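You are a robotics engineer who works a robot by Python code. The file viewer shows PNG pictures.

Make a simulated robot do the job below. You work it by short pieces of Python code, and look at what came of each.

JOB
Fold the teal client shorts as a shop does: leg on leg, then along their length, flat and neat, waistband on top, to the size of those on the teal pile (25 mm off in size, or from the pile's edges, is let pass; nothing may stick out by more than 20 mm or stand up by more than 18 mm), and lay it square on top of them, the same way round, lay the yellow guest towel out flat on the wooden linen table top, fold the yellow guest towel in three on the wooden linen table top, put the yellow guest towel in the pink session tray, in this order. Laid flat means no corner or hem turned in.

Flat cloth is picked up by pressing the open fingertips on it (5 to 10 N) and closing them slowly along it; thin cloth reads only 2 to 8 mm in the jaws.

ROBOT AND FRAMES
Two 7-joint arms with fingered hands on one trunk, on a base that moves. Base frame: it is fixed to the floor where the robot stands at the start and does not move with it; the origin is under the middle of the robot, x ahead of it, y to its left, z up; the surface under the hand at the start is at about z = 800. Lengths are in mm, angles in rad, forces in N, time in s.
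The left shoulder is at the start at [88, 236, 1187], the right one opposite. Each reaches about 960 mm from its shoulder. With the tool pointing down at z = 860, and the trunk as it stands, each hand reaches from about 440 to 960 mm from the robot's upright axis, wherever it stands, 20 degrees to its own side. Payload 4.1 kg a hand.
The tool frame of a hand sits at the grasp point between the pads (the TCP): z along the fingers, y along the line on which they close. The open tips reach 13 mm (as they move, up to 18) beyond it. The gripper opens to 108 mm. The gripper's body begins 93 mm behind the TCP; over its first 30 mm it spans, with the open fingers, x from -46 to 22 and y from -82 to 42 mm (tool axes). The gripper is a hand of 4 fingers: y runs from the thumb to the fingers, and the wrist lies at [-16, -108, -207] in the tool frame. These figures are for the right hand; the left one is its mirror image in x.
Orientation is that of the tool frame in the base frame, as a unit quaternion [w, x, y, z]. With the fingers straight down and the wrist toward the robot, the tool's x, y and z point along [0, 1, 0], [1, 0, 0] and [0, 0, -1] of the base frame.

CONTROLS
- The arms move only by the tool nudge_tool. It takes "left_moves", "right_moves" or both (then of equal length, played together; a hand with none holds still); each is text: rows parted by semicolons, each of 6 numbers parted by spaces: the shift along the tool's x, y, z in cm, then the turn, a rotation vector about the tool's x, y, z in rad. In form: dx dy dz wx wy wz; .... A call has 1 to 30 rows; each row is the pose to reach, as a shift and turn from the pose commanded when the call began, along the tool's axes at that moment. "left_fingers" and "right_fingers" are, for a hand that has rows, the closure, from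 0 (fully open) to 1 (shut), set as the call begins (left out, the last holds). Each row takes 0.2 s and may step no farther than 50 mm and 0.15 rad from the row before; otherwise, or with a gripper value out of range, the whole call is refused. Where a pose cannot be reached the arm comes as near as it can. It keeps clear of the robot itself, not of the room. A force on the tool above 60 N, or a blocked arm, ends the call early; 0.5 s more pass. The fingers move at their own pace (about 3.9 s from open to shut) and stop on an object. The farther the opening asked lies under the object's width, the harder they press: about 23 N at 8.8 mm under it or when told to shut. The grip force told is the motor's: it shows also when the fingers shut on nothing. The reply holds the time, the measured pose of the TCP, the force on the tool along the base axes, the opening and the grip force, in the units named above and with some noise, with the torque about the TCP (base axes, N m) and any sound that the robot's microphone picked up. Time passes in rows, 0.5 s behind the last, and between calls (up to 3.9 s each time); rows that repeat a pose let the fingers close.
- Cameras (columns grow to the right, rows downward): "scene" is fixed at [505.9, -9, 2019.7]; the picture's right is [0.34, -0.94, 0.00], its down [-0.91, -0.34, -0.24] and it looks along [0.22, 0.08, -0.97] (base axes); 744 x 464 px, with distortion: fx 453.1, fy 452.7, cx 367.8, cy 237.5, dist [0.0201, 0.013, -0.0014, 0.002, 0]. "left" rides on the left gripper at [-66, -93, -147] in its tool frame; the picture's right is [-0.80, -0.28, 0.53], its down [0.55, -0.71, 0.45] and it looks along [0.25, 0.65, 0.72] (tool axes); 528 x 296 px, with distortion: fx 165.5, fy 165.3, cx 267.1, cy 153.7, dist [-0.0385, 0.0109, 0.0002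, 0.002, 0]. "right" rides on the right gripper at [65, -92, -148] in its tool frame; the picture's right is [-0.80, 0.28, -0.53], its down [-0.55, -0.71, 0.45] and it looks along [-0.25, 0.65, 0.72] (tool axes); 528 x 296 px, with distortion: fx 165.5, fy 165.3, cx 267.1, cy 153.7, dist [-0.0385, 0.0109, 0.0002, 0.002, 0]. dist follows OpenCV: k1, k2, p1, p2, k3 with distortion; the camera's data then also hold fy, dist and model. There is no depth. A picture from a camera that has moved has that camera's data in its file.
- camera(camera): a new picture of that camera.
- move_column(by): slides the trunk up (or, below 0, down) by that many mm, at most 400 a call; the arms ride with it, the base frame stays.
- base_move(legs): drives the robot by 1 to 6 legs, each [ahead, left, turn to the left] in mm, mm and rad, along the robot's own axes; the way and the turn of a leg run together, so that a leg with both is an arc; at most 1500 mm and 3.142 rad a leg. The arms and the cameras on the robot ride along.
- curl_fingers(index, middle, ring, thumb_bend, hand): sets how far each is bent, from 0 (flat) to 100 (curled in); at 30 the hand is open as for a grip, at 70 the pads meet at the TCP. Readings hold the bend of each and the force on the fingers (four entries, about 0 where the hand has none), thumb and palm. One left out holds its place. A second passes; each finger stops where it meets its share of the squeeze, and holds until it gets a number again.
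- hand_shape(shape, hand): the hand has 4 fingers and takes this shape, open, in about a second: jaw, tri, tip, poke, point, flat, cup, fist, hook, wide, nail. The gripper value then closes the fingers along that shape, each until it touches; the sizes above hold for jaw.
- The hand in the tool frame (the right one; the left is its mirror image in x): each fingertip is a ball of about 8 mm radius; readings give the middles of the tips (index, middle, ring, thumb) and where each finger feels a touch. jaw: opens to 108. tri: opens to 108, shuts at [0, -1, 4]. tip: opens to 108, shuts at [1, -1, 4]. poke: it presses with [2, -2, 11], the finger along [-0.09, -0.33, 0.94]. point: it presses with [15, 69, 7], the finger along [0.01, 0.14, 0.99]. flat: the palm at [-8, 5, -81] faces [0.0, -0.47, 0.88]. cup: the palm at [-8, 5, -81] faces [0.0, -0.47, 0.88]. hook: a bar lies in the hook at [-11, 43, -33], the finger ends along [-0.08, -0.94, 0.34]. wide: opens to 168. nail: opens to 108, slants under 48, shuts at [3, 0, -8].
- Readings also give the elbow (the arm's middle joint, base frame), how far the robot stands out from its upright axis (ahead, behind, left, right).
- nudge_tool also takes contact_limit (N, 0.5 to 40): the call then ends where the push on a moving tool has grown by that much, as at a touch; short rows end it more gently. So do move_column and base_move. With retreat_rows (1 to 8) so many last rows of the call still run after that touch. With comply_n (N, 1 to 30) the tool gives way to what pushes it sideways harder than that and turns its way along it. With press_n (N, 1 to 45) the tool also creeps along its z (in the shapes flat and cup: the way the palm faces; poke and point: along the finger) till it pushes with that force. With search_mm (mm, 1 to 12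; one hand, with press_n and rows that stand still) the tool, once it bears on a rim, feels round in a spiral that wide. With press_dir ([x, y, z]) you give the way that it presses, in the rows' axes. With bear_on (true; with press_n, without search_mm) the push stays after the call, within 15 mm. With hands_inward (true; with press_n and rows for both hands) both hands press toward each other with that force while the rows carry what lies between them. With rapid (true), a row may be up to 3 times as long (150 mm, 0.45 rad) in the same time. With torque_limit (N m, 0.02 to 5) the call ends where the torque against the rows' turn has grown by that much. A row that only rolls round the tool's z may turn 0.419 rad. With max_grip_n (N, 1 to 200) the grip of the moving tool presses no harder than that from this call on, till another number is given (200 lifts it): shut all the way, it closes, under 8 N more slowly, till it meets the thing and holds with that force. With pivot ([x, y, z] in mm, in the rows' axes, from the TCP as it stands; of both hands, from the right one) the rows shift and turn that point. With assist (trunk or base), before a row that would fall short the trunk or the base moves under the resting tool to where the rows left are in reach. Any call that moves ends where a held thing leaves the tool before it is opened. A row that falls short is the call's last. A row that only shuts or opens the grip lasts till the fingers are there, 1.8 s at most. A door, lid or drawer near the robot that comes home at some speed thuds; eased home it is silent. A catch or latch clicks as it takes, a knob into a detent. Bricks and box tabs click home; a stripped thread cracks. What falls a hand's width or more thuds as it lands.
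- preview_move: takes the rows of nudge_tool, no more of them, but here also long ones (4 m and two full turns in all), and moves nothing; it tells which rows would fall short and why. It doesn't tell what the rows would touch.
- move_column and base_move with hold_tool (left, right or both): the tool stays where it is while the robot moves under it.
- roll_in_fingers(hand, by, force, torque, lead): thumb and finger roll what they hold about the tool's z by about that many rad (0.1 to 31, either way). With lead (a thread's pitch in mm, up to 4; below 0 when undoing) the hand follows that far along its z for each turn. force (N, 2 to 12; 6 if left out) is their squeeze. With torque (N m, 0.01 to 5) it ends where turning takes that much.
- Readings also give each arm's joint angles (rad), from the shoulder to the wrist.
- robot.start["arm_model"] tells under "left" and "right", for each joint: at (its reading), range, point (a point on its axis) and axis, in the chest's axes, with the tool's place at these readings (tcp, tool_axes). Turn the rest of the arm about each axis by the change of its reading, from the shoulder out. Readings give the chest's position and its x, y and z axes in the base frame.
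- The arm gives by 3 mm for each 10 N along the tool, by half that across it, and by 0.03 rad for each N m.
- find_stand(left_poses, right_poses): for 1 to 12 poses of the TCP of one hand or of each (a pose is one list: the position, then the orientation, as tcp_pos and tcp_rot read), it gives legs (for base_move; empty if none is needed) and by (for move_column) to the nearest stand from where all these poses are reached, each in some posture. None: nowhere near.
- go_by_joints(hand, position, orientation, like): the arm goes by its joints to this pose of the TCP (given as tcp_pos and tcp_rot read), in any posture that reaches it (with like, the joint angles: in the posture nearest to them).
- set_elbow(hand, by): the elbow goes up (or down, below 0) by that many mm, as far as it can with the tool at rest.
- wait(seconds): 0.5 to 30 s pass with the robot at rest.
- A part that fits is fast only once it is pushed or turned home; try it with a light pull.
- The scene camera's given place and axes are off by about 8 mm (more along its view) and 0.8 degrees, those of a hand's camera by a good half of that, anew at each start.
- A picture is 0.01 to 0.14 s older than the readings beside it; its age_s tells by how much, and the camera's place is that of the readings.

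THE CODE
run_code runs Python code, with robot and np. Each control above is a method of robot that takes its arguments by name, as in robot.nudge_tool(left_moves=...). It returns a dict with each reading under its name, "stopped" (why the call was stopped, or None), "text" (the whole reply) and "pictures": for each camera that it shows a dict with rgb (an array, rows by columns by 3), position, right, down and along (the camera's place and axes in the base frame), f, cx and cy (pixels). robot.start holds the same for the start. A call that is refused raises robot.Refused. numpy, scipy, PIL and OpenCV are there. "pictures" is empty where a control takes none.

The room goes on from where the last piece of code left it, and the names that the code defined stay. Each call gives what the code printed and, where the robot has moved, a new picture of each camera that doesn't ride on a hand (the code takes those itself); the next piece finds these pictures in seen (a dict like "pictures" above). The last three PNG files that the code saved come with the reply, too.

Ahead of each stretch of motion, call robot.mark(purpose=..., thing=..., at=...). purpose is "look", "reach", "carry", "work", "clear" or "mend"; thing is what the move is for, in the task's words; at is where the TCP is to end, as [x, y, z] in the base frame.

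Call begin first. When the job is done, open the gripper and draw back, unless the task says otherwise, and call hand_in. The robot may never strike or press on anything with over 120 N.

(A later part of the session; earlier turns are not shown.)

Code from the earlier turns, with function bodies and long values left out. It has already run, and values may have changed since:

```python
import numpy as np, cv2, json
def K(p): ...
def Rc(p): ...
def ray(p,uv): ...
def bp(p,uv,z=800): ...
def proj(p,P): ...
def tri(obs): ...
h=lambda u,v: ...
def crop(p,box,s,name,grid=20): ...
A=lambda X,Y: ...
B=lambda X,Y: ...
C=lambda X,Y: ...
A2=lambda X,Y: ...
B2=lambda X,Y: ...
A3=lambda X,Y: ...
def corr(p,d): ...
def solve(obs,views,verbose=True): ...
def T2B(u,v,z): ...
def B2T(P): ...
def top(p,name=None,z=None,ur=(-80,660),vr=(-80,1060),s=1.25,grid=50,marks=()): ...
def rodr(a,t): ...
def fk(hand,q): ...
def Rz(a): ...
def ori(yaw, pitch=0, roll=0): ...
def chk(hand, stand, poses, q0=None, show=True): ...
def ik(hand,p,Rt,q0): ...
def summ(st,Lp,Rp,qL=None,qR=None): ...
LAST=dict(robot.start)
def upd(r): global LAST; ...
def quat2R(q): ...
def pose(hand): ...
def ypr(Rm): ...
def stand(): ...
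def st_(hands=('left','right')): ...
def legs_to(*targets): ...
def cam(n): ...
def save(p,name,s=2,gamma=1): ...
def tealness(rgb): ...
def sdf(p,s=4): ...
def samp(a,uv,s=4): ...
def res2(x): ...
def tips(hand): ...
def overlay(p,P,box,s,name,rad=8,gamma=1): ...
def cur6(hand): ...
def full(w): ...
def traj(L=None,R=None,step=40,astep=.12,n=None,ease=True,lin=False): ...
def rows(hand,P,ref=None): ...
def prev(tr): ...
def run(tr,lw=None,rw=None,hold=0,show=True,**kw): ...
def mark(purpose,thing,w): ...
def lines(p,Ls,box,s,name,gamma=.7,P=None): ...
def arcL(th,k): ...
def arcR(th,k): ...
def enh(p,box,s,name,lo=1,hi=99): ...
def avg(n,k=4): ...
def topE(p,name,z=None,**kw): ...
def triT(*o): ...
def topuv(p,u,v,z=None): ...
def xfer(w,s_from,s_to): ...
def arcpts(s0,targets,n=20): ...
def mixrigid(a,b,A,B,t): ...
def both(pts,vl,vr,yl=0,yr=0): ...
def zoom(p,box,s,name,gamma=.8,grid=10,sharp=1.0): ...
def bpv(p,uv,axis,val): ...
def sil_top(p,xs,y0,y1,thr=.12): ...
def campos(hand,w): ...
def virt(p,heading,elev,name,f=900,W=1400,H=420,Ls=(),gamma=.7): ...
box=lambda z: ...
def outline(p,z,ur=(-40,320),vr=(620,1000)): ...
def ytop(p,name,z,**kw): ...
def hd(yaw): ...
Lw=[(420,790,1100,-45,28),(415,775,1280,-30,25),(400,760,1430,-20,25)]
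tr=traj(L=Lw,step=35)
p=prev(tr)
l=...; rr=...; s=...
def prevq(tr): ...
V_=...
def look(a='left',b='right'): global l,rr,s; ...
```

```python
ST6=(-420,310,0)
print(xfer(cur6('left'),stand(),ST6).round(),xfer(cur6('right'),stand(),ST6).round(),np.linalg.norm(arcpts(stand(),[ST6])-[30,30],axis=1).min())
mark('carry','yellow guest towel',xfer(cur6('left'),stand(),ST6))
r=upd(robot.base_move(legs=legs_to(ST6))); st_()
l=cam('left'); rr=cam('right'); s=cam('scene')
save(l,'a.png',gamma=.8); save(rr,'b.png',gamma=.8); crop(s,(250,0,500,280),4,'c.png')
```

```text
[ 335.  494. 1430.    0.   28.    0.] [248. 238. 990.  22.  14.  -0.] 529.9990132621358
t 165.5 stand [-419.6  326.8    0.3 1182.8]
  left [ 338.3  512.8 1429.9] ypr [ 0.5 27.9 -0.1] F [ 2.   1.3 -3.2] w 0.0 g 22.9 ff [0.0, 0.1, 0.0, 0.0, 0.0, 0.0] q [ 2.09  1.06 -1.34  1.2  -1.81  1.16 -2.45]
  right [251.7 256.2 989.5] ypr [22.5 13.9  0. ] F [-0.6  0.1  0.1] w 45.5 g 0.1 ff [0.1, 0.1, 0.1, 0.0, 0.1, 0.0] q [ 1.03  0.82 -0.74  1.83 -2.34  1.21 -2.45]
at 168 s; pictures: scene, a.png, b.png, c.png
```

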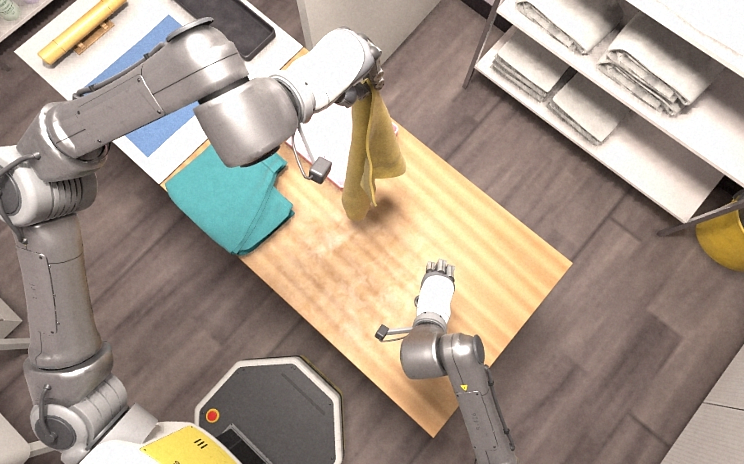

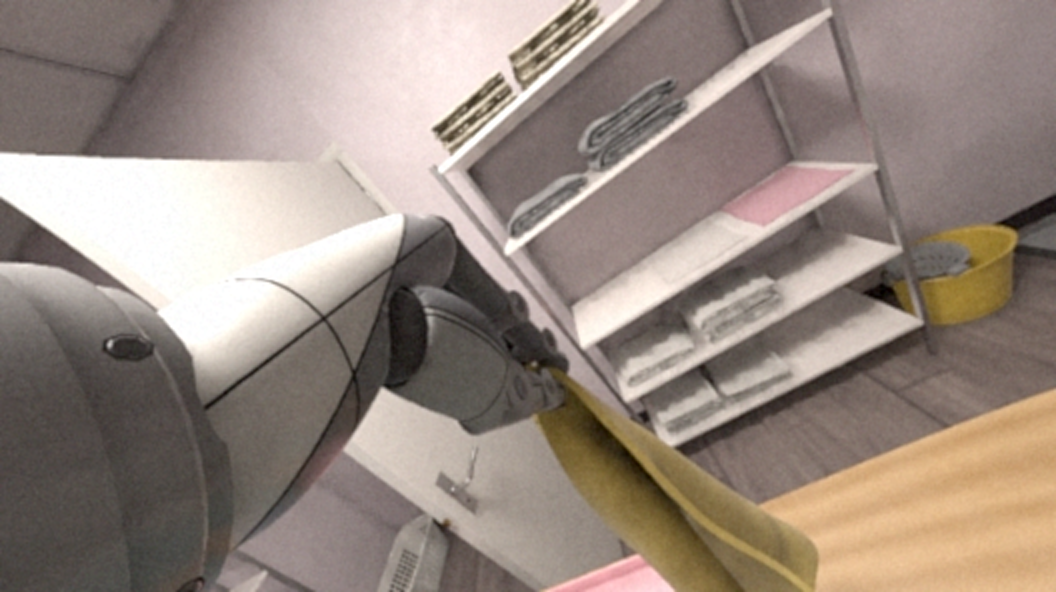

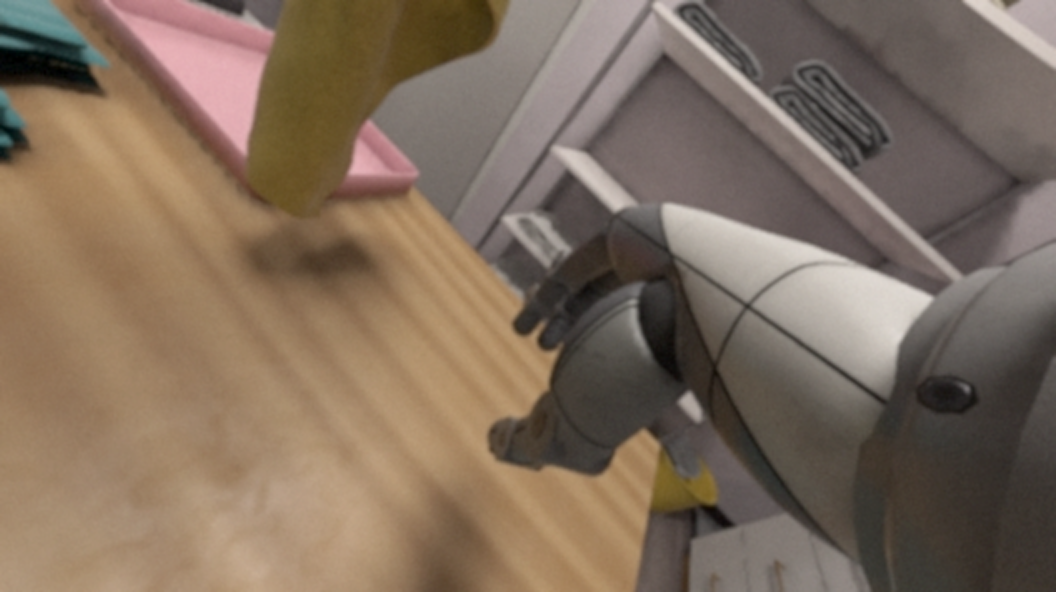

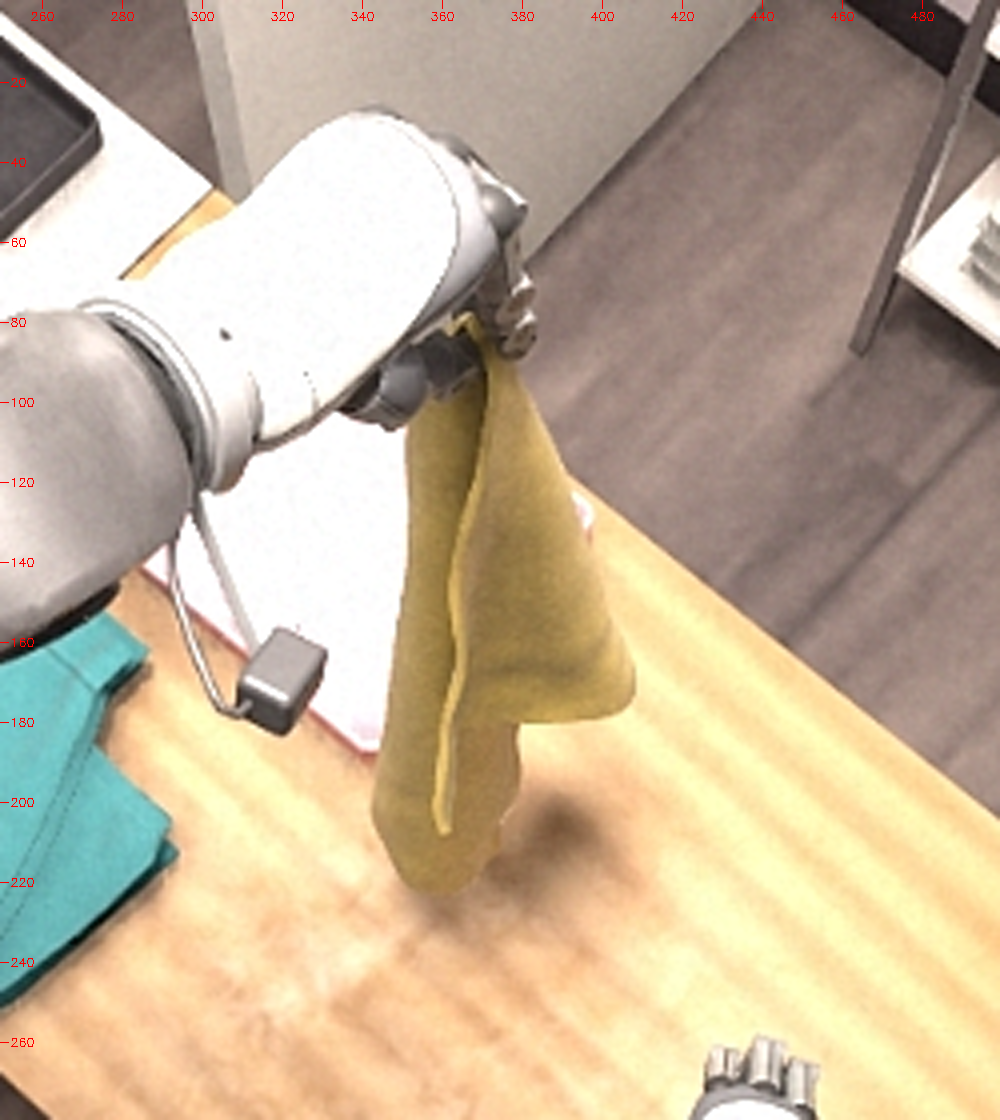

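```python
s=cam('scene'); zoom(s,(320,70,420,235),7,'a.png',gamma=1)
o=B2T(s['position']); print(o.round())
Ag=cur6('left')[:3]
for z in (1200,1170,1150,1130,1100):
    P=bpv(s,[(360.5,207.5)],2,z)[0]; print(P.round(),np.linalg.norm(P-Ag).round())
print('lowest',triT((s,(357,222)),(rr,h(297,217))),'side lobe',triT((s,(407,172)),(rr,h(497,35))))
qR0=np.array(LAST['right_joint angles'])
for yw,pt,rl in [(-40,0,50),(-40,15,50),(-40,0,65),(-30,10,45),(-40,0,35)]:
    a,q=chk('right',stand(),[(220,300,1080,0,8,20),(230,370,1180,yw,pt,rl),(280,440,1150,yw,pt,rl),(300,200,1380,0,20,10)],qR0,show=False); print(yw,pt,rl,' '.join('%3.0f/%.2f/m%.2f/e%.1f'%x for x in a))
```

```text
[  61.  277. 2013.]
[ 239.  448. 1200.] 259.0
[ 245.  454. 1170.] 282.0
[ 250.  458. 1150.] 299.0
[ 254.  463. 1130.] 316.0
[ 261.  469. 1100.] 342.0
lowest (array([279.2, 488.4, 890.5]), [[3.5, -0.8], [-6.5, -1.7]]) side lobe (array([ 386.6,  453.1, 1088.8]), [[-2.3, -0.2], [2.7, 2.0]])
-40 0 50   0/0.00/m0.66/e1.9   0/0.00/m0.65/e1.9   0/0.00/m0.72/e1.6   0/0.00/m0.77/e1.3
-40 15 50   0/0.00/m0.66/e1.9   0/0.00/m0.58/e1.8   0/0.00/m0.68/e1.5   0/0.00/m0.77/e1.3
-40 0 65   0/0.00/m0.66/e1.9   0/0.00/m0.42/e2.0   0/0.00/m0.41/e1.7   0/0.00/m0.77/e1.3
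-30 10 45   0/0.00/m0.66/e1.9   0/0.00/m0.66/e1.9   0/0.00/m0.70/e1.6   0/0.00/m0.77/e1.3
-40 0 35   0/0.00/m0.66/e1.9   0/0.00/m0.71/e1.7   0/0.00/m0.79/e1.4   0/0.00/m0.77/e1.3
at 172 s; pictures: a.png
```

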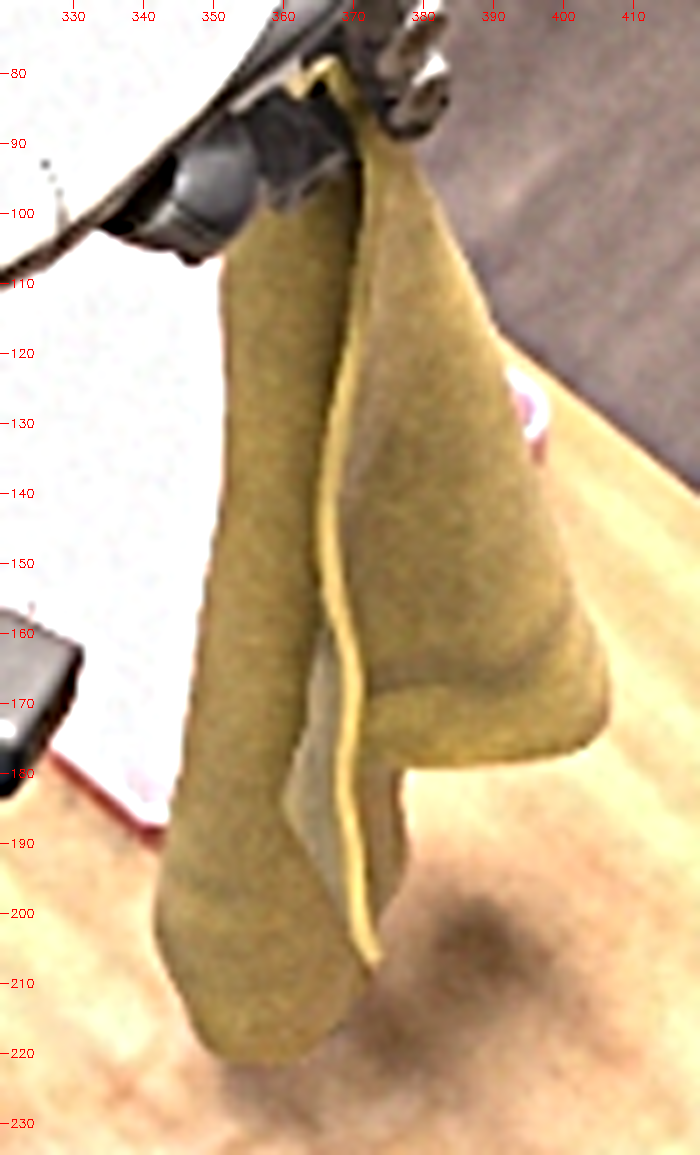

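```python
Rw=[(215,300,1080,0,8,20),(205,385,1195,-38,5,52)]
tr=traj(R=Rw,step=35); ok,t=prevq(tr); print(t)
if ok:
    mark('reach','yellow guest towel',(260,455,1150)); r=run(tr,rw=70)
    for i in range(3):
        s=cam('scene'); rr=cam('right'); print(robot.camera(camera='left')['text'][:80])
    save(rr,'b.png',gamma=.8); crop(s,(300,50,500,280),5,'c.png')
```

```text
every row is in reach
t 175.7 stand [-419.5  326.9    0.3 1179.1]
  right [ 205.   385.8 1195.1] ypr [-38.3   4.7  52.2] F [-0.6  1.  -0.3] w 73.5 g 0.2 ff [0.1, 0.0, 0.0, 0.0, 0.1, 0.1] q [ 1.5   0.59 -0.8   1.98 -2.52  1.84 -0.81]
taken
taken
taken
at 176 s; pictures: scene, b.png, c.png
```

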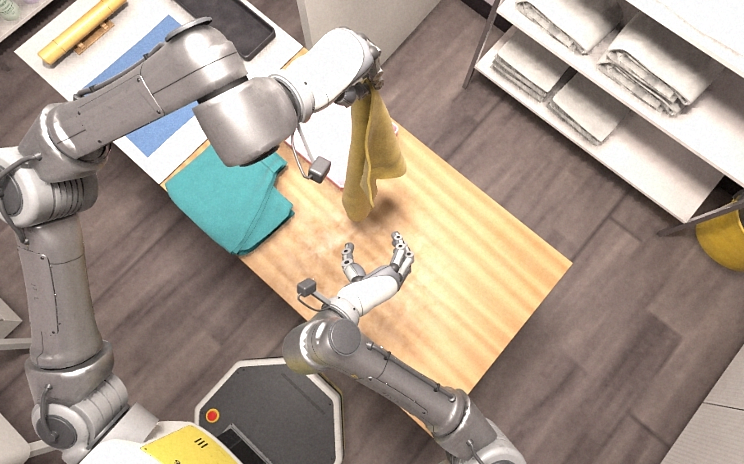

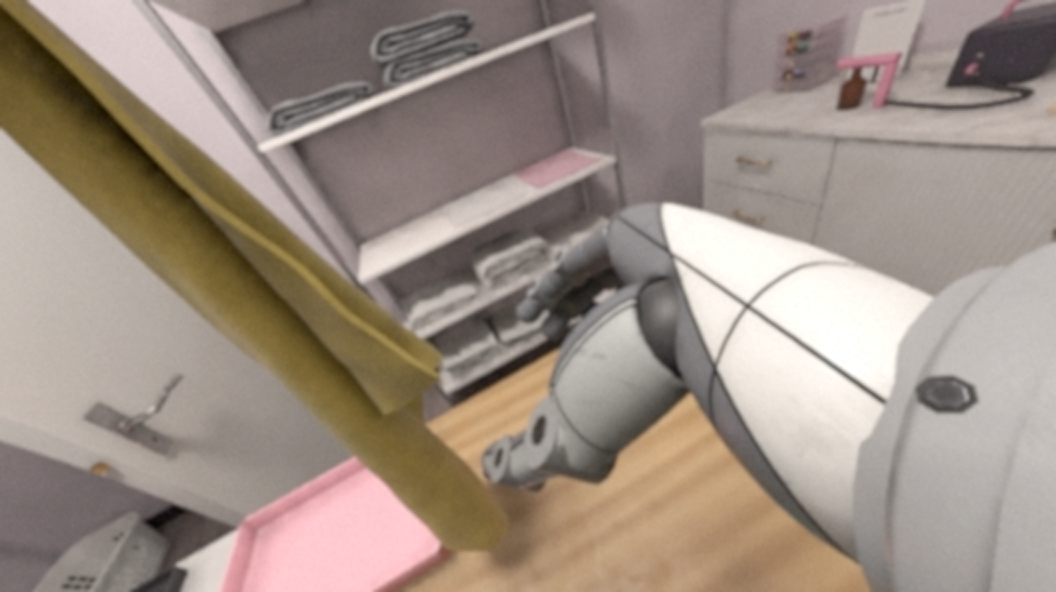

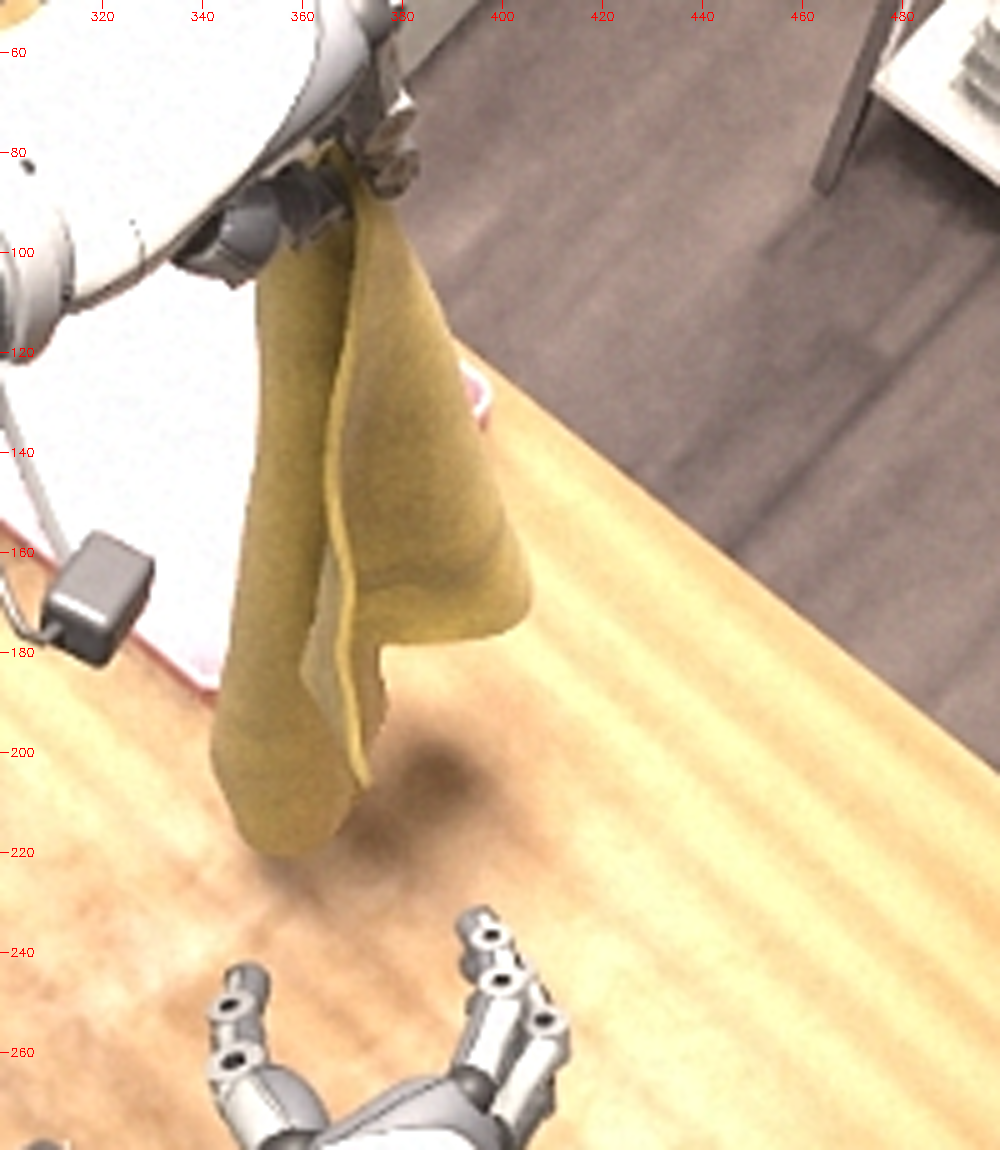

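```python
look(); zoom(rr,(90,80,240,230),7,'a.png',gamma=.7); zoom(s,(335,130,415,230),10,'b.png',gamma=1)
Bt,e=triT((s,(373.5,206.8)),(rr,(217.5,188.5))); print(Bt,e,np.linalg.norm(Bt-Ag))
print('bottom edge bend',triT((s,(359.8,184)),(rr,(192.5,207))))
def on_curve(pa,uva,pb,poly):
    poly=np.array(poly,float); t=np.linspace(0,len(poly)-1,200); Q=np.c_[[np.interp(t,np.arange(len(poly)),poly[:,j]) for j in range(2)]].T
    c=[triT((pa,uva),(pb,q)) for q in Q]; i=np.argmin([np.abs(x[1]).sum() for x in c]); return c[i]
edge=[(217.5,188.5),(197,174),(178,156),(158,143),(138,123),(110,105)]
for uv in [(370.3,195),(369.2,180),(369.7,168),(366.3,150)]: print(on_curve(s,uv,rr,edge))
```

```text
[ 262.   436.4 1173.8] [[-0.4, -0.3], [0.6, -0.3]] 277.94857320843306
bottom edge bend (array([ 287.4,  493.1, 1143.5]), [[0.3, 0.1], [-0.4, 0.3]])
(array([ 266.5,  448.1, 1210.7]), [[-0.0, 0.0], [0.0, 0.0]])
(array([ 275.4,  459.1, 1252.5]), [[-0.0, -0.0], [0.0, 0.0]])
(array([ 285.8,  467.4, 1275.7]), [[0.0, 0.0], [-0.0, 0.0]])
(array([ 295. ,  482.1, 1312.4]), [[0.6, 0.2], [-1.2, 0.4]])
at 176 s; pictures: a.png, b.png
```

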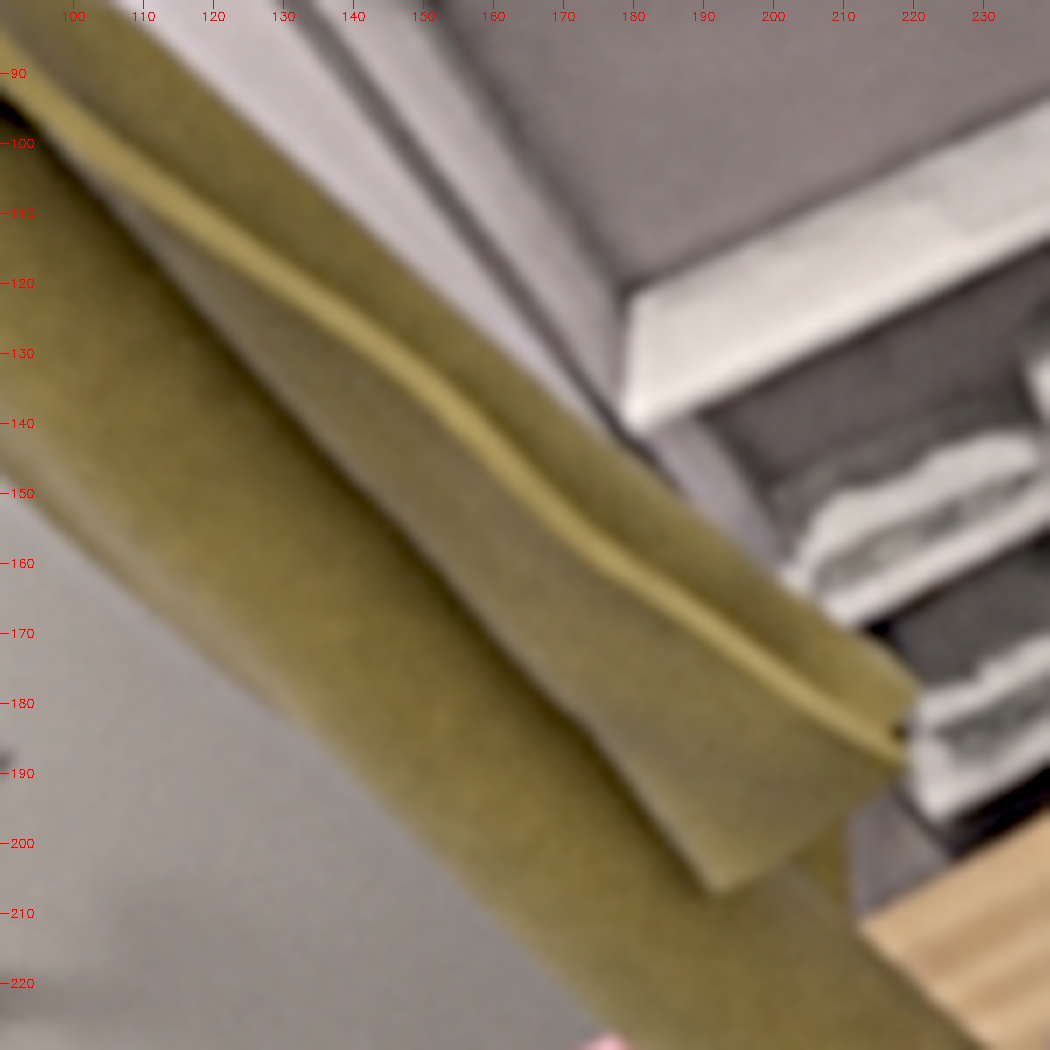

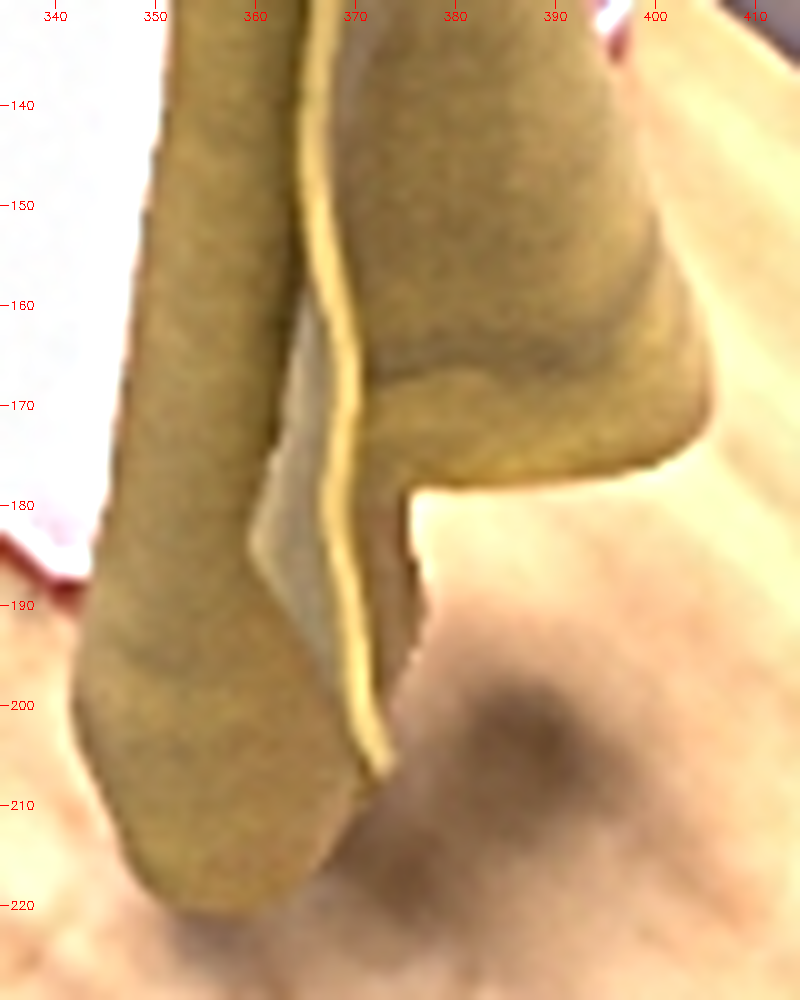

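```python
look()
print(stand(), cur6('left'), cur6('right'))
save(l,'l.png'); save(rr,'r.png'); save(s,'s.png')
```

```text
(np.float64(-419.54306652828024), np.float64(326.858126386203), np.float64(0.2864788975654119), 1179.1) [ 338.50120277  513.83241817 1429.7           0.43676369   27.94041273   -0.04334123] [ 204.98731466  385.83373973 1195.1         -38.29969149    4.65342417   52.18206696]
at 176 s; pictures: l.png, r.png, s.png
```

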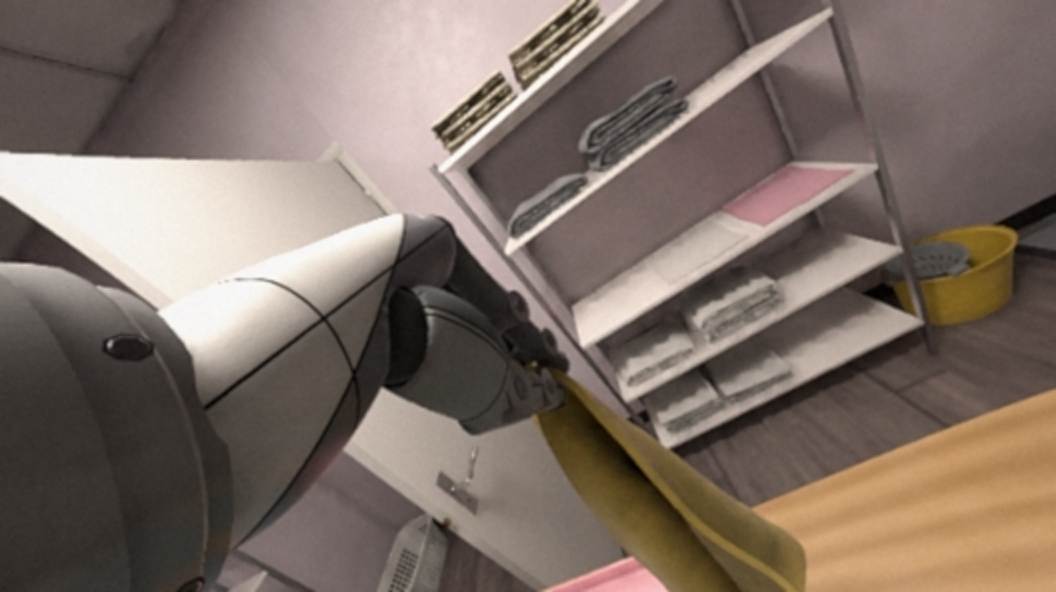

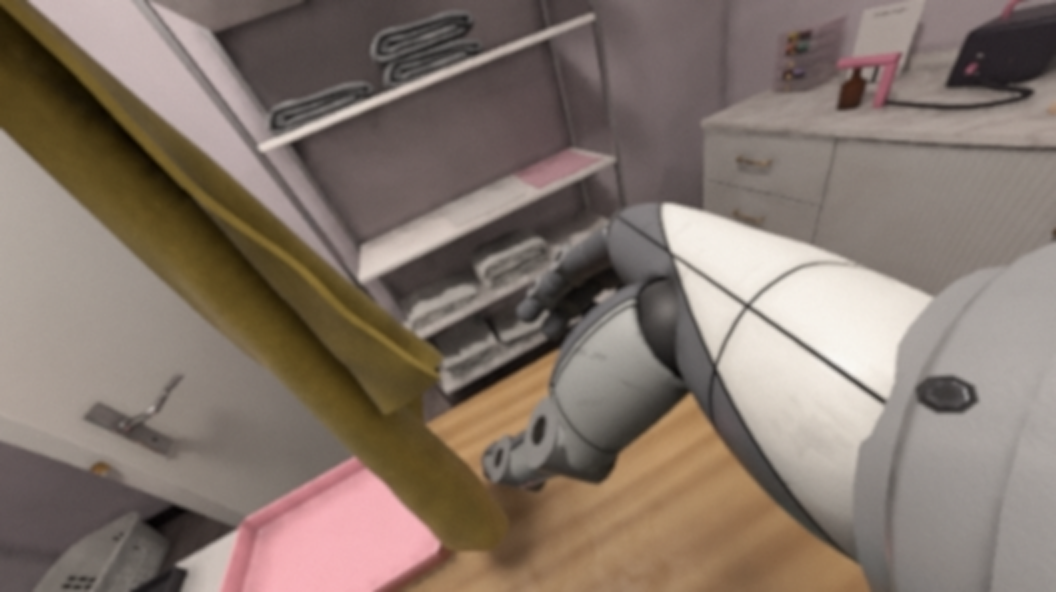

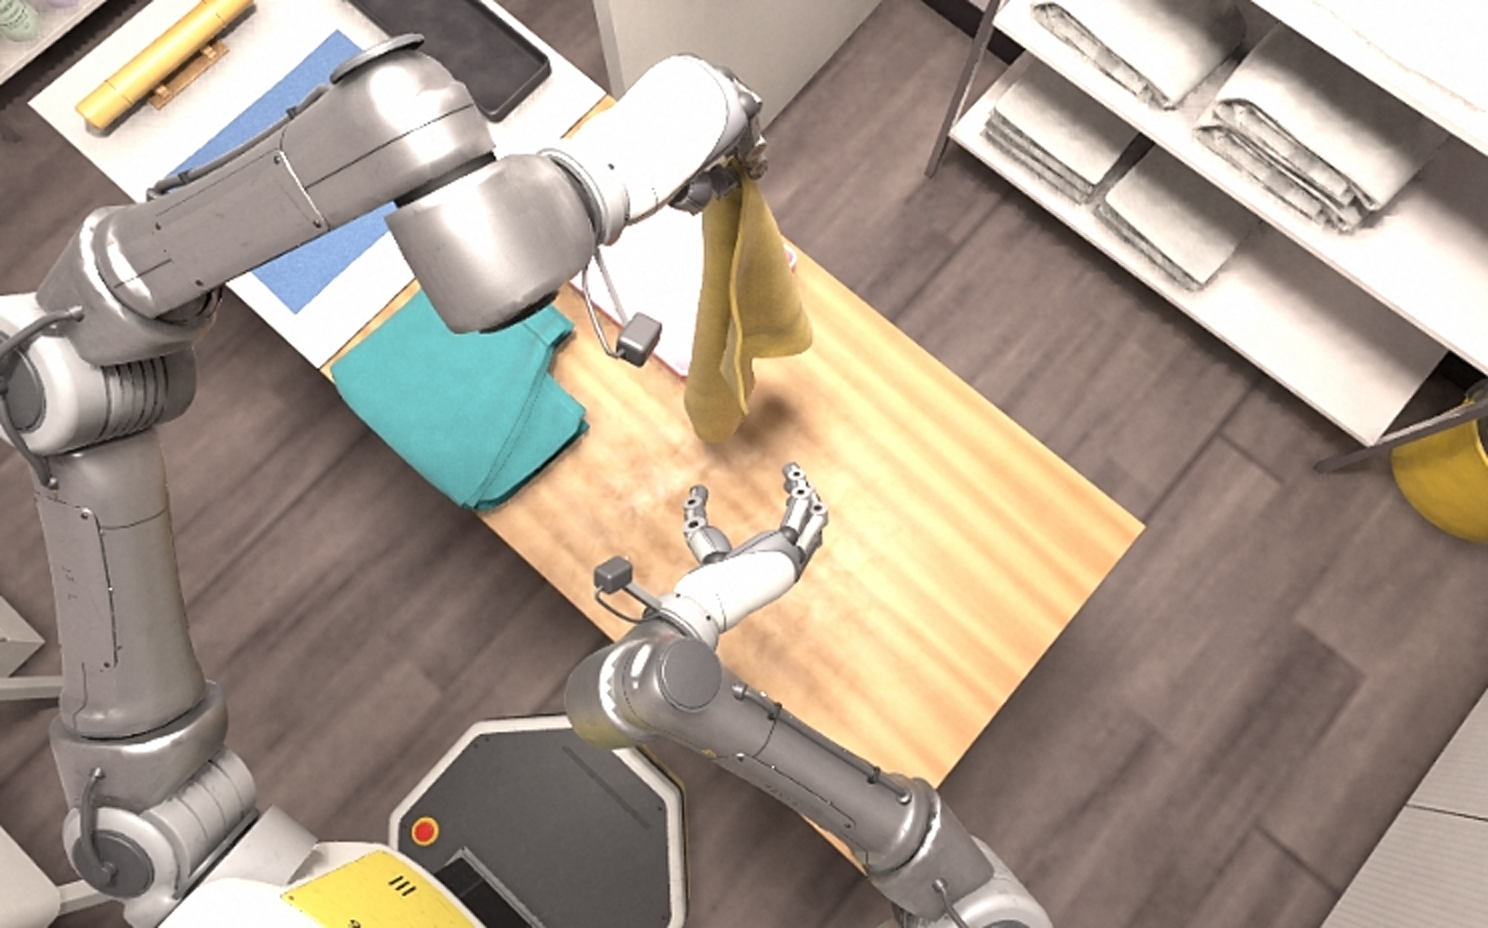

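```python
look()
zoom(s,(325,120,425,270),7,'zs.png')
zoom(rr,(140,110,300,270),6,'zr.png')
print(stand(), cur6('left').round(1), cur6('right').round(1))
print(B2T(tips('right')).round(1))
for w in [(270,456,1178,-25,5,55),(270,456,1178,-25,5,62),(270,456,1178,-30,5,58)]:
    tr=traj(R=[w],step=20)
    print(w,prevq(tr))
    Rm=ori(*w[3:]); print(Rm.round(2))
```

```text
(np.float64(-419.54306652828024), np.float64(326.858126386203), np.float64(0.2864788975654119), 1179.1) [ 338.5  513.8 1429.7    0.4   27.9   -0. ] [ 205.   385.8 1195.1  -38.3    4.7   52.2]
[[ 243.1  364.2 1199.6]
 [ 235.   354.7 1187.2]
 [ 225.8  343.6 1175.3]
 [ 172.8  413.4 1187.2]]
(270, 456, 1178, -25, 5, 55) (True, 'every row is in reach')
[[ 0.24  0.87  0.42]
 [ 0.52 -0.49  0.7 ]
 [ 0.82  0.05 -0.57]]
(270, 456, 1178, -25, 5, 62) (True, 'every row is in reach')
[[ 0.2   0.87  0.45]
 [ 0.43 -0.49  0.76]
 [ 0.88  0.04 -0.47]]
(270, 456, 1178, -30, 5, 58) (True, 'every row is in reach')
[[ 0.26  0.83  0.5 ]
 [ 0.46 -0.56  0.69]
 [ 0.85  0.05 -0.53]]
at 176 s; pictures: scene, zs.png, zr.png
```

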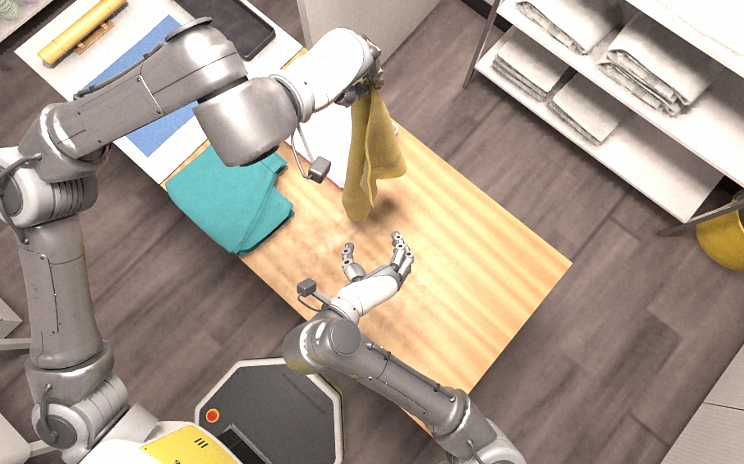

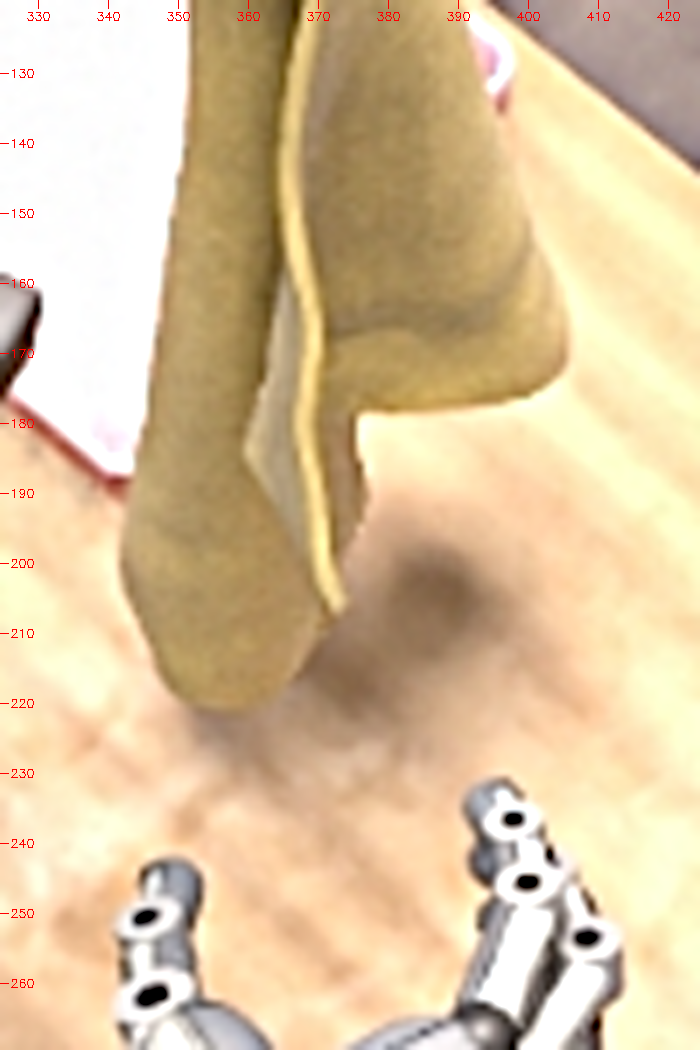

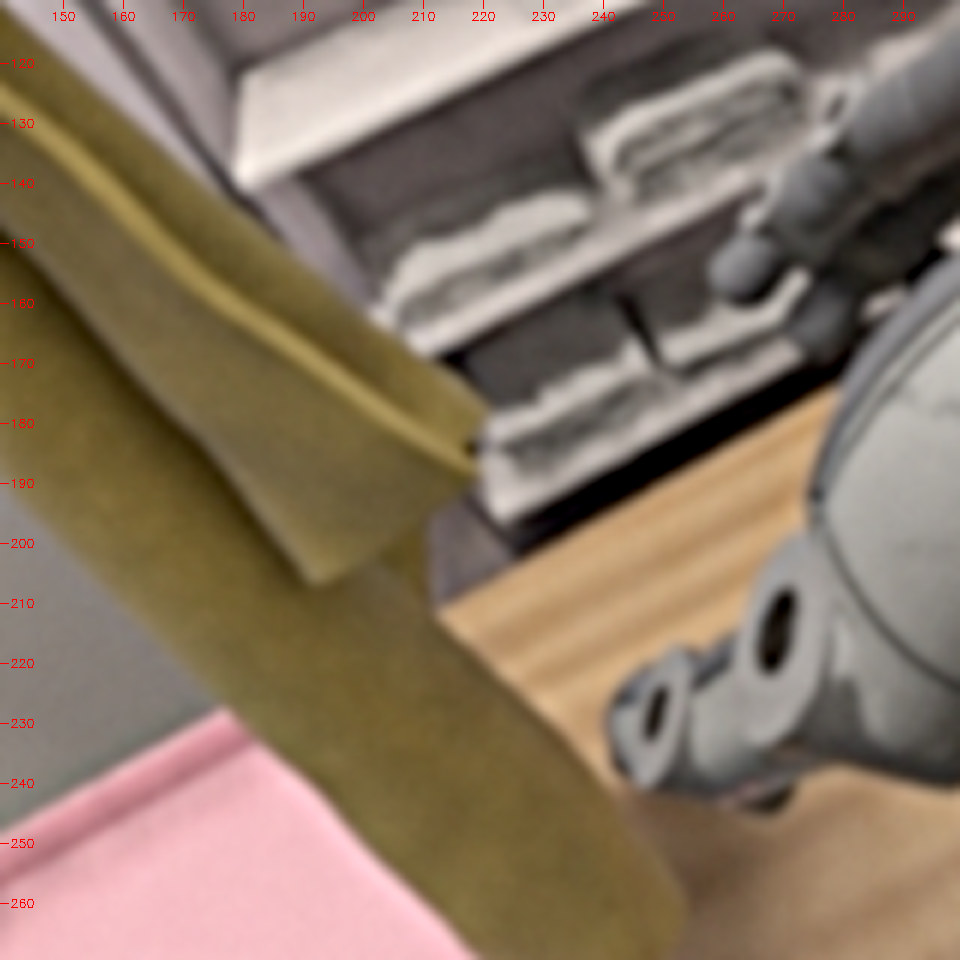

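```python
w=(270,456.5,1182.5,-26,5,58)
mark('reach','yellow guest towel',w)
tr=traj(R=[(236,417,1190,-31,5,56),w],step=20)
print(prevq(tr))
r=run(tr,rw=50)
look()
zoom(rr,(180,110,340,270),6,'zr.png'); zoom(s,(325,120,425,270),7,'zs.png')
```

```text
(True, 'every row is in reach')
t 178.1 stand [-419.5  326.9    0.3 1180.3]
  right [ 268.9  456.5 1182.4] ypr [-25.6   5.6  57.8] F [-0.9  0.2 -0.7] w 50.0 g 0.2 ff [0.1, 0.0, 0.0, 0.1, 0.0, 0.0] q [ 1.48  0.54 -0.88  1.75 -2.58  1.41 -0.9 ]
at 178 s; pictures: scene, zr.png, zs.png
```

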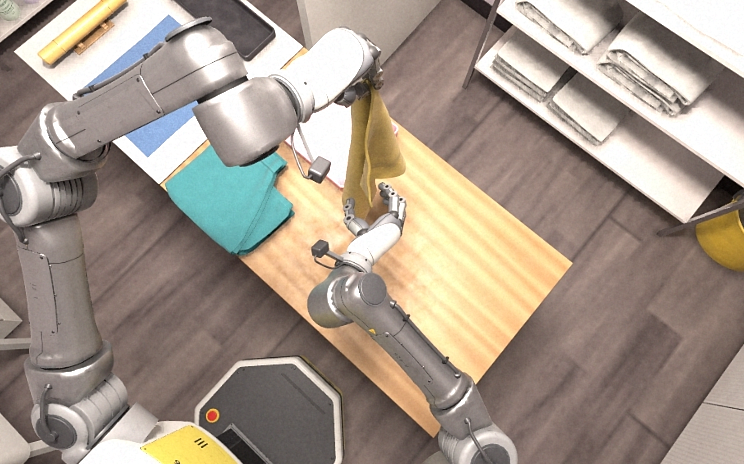

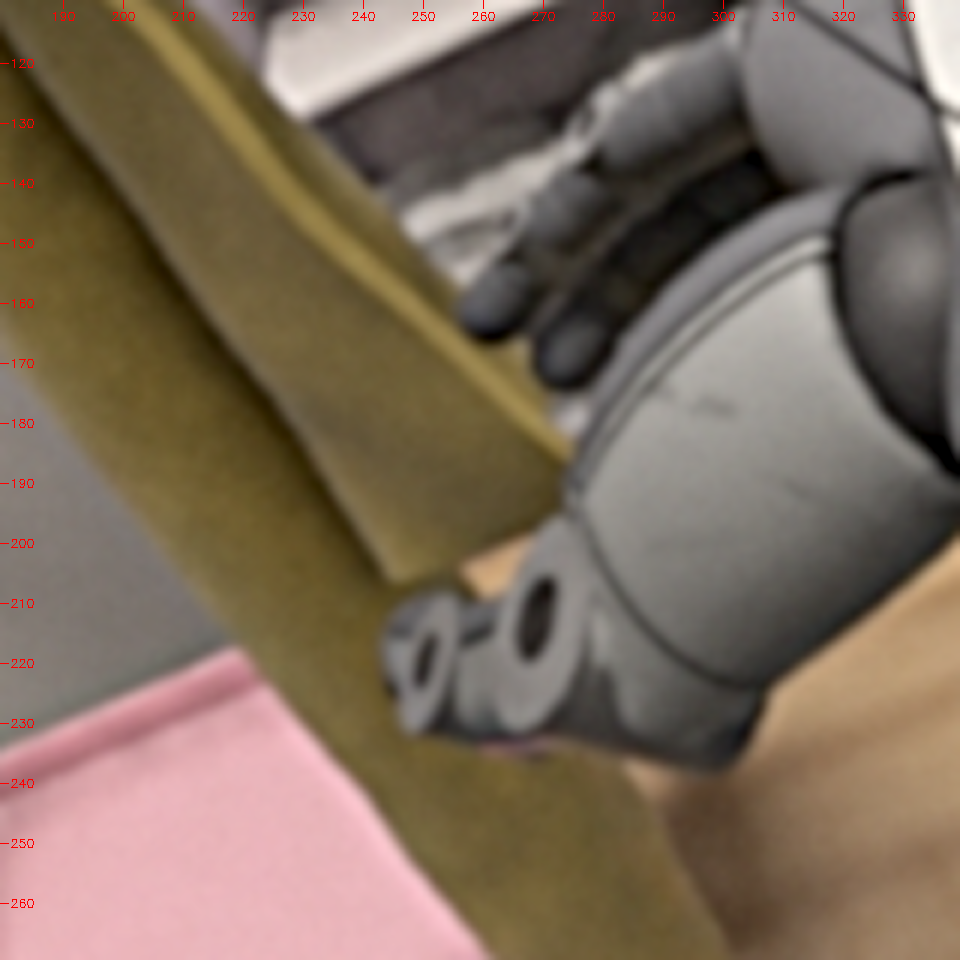

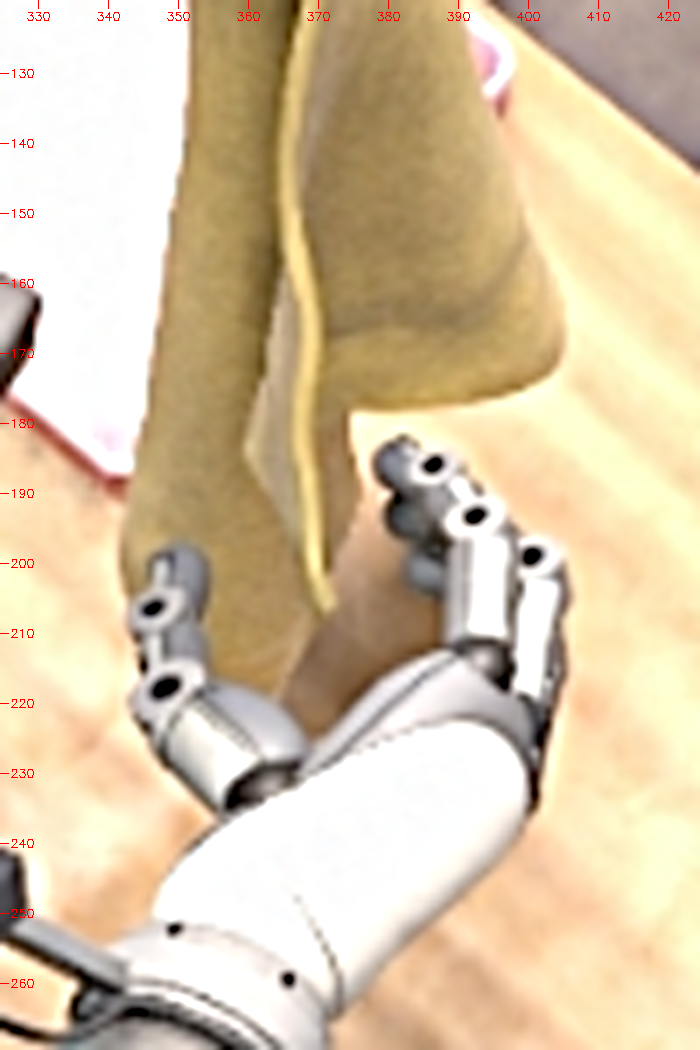

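```python
mark('work','yellow guest towel',(270,456.5,1182.5))
r=upd(robot.nudge_tool(right_moves='0 0 0 0 0 0',right_fingers=1.0)); st_(('right',))
print(r['text'][-900:])
look()
zoom(rr,(180,110,340,270),6,'zr.png'); zoom(s,(325,120,425,270),7,'zs.png')
```

```text
t 181.2 stand [-419.5  326.9    0.3 1180.3]
  right [ 269.7  456.4 1182.5] ypr [-25.6   5.5  57.7] F [-1.1  0.2  0.3] w 0.0 g 23.1 ff [0.0, 0.0, 0.1, 0.0, 0.1, 0.0] q [ 1.48  0.54 -0.88  1.75 -2.58  1.4  -0.9 ]
: [540.0, 471.0, 1431.0]
right_tcp_pos: [764.2, 82.5, 1182.5]
right_tcp_rot: [-0.141, 0.82, 0.305, 0.463]
right_contact_force: [-1.0, 0.6, 0.3]
right_mean force: [-1.14, 0.45, -0.78]
right_torque: [-0.02, -0.05, -0.86]
right_gripper_width: 0.0
right_grasp_force: 23.1
right_shape: jaw
right_bend: [70.0, 71.0, 72.0, 69.0]
right_finger forces: [0.0, 0.0, 0.1, 0.0, 0.1, 0.0]
right_fingertips: [[8.7, 2.3, 3.6], [-9.6, 2.3, 4.3], [-28.6, 0.6, 0.4], [0.4, -10.2, 3.7]]
right_joint angles: [1.478, 0.541, -0.878, 1.747, -2.576, 1.405, -0.899]
right_elbow: [409.0, -243.0, 1205.0]
right joints allow a turn about the tool's z of: [4.538, -3.491]
trunk travel left (down, up): [-690.0, 250.0]
robot x, y, heading: [73.3, 202.7, -0.353]
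stands out: [790.0, 290.0, 490.0, 370.0]
chest position: [78.6, 202.6, 1180.3]
chest axes: [[0.9383, -0.3459, -0.0048], [0.3459, 0.9383, -0.0009], [0.0048, -0.0009, 1.0]]
at 182 s; pictures: scene, zr.png, zs.png
```

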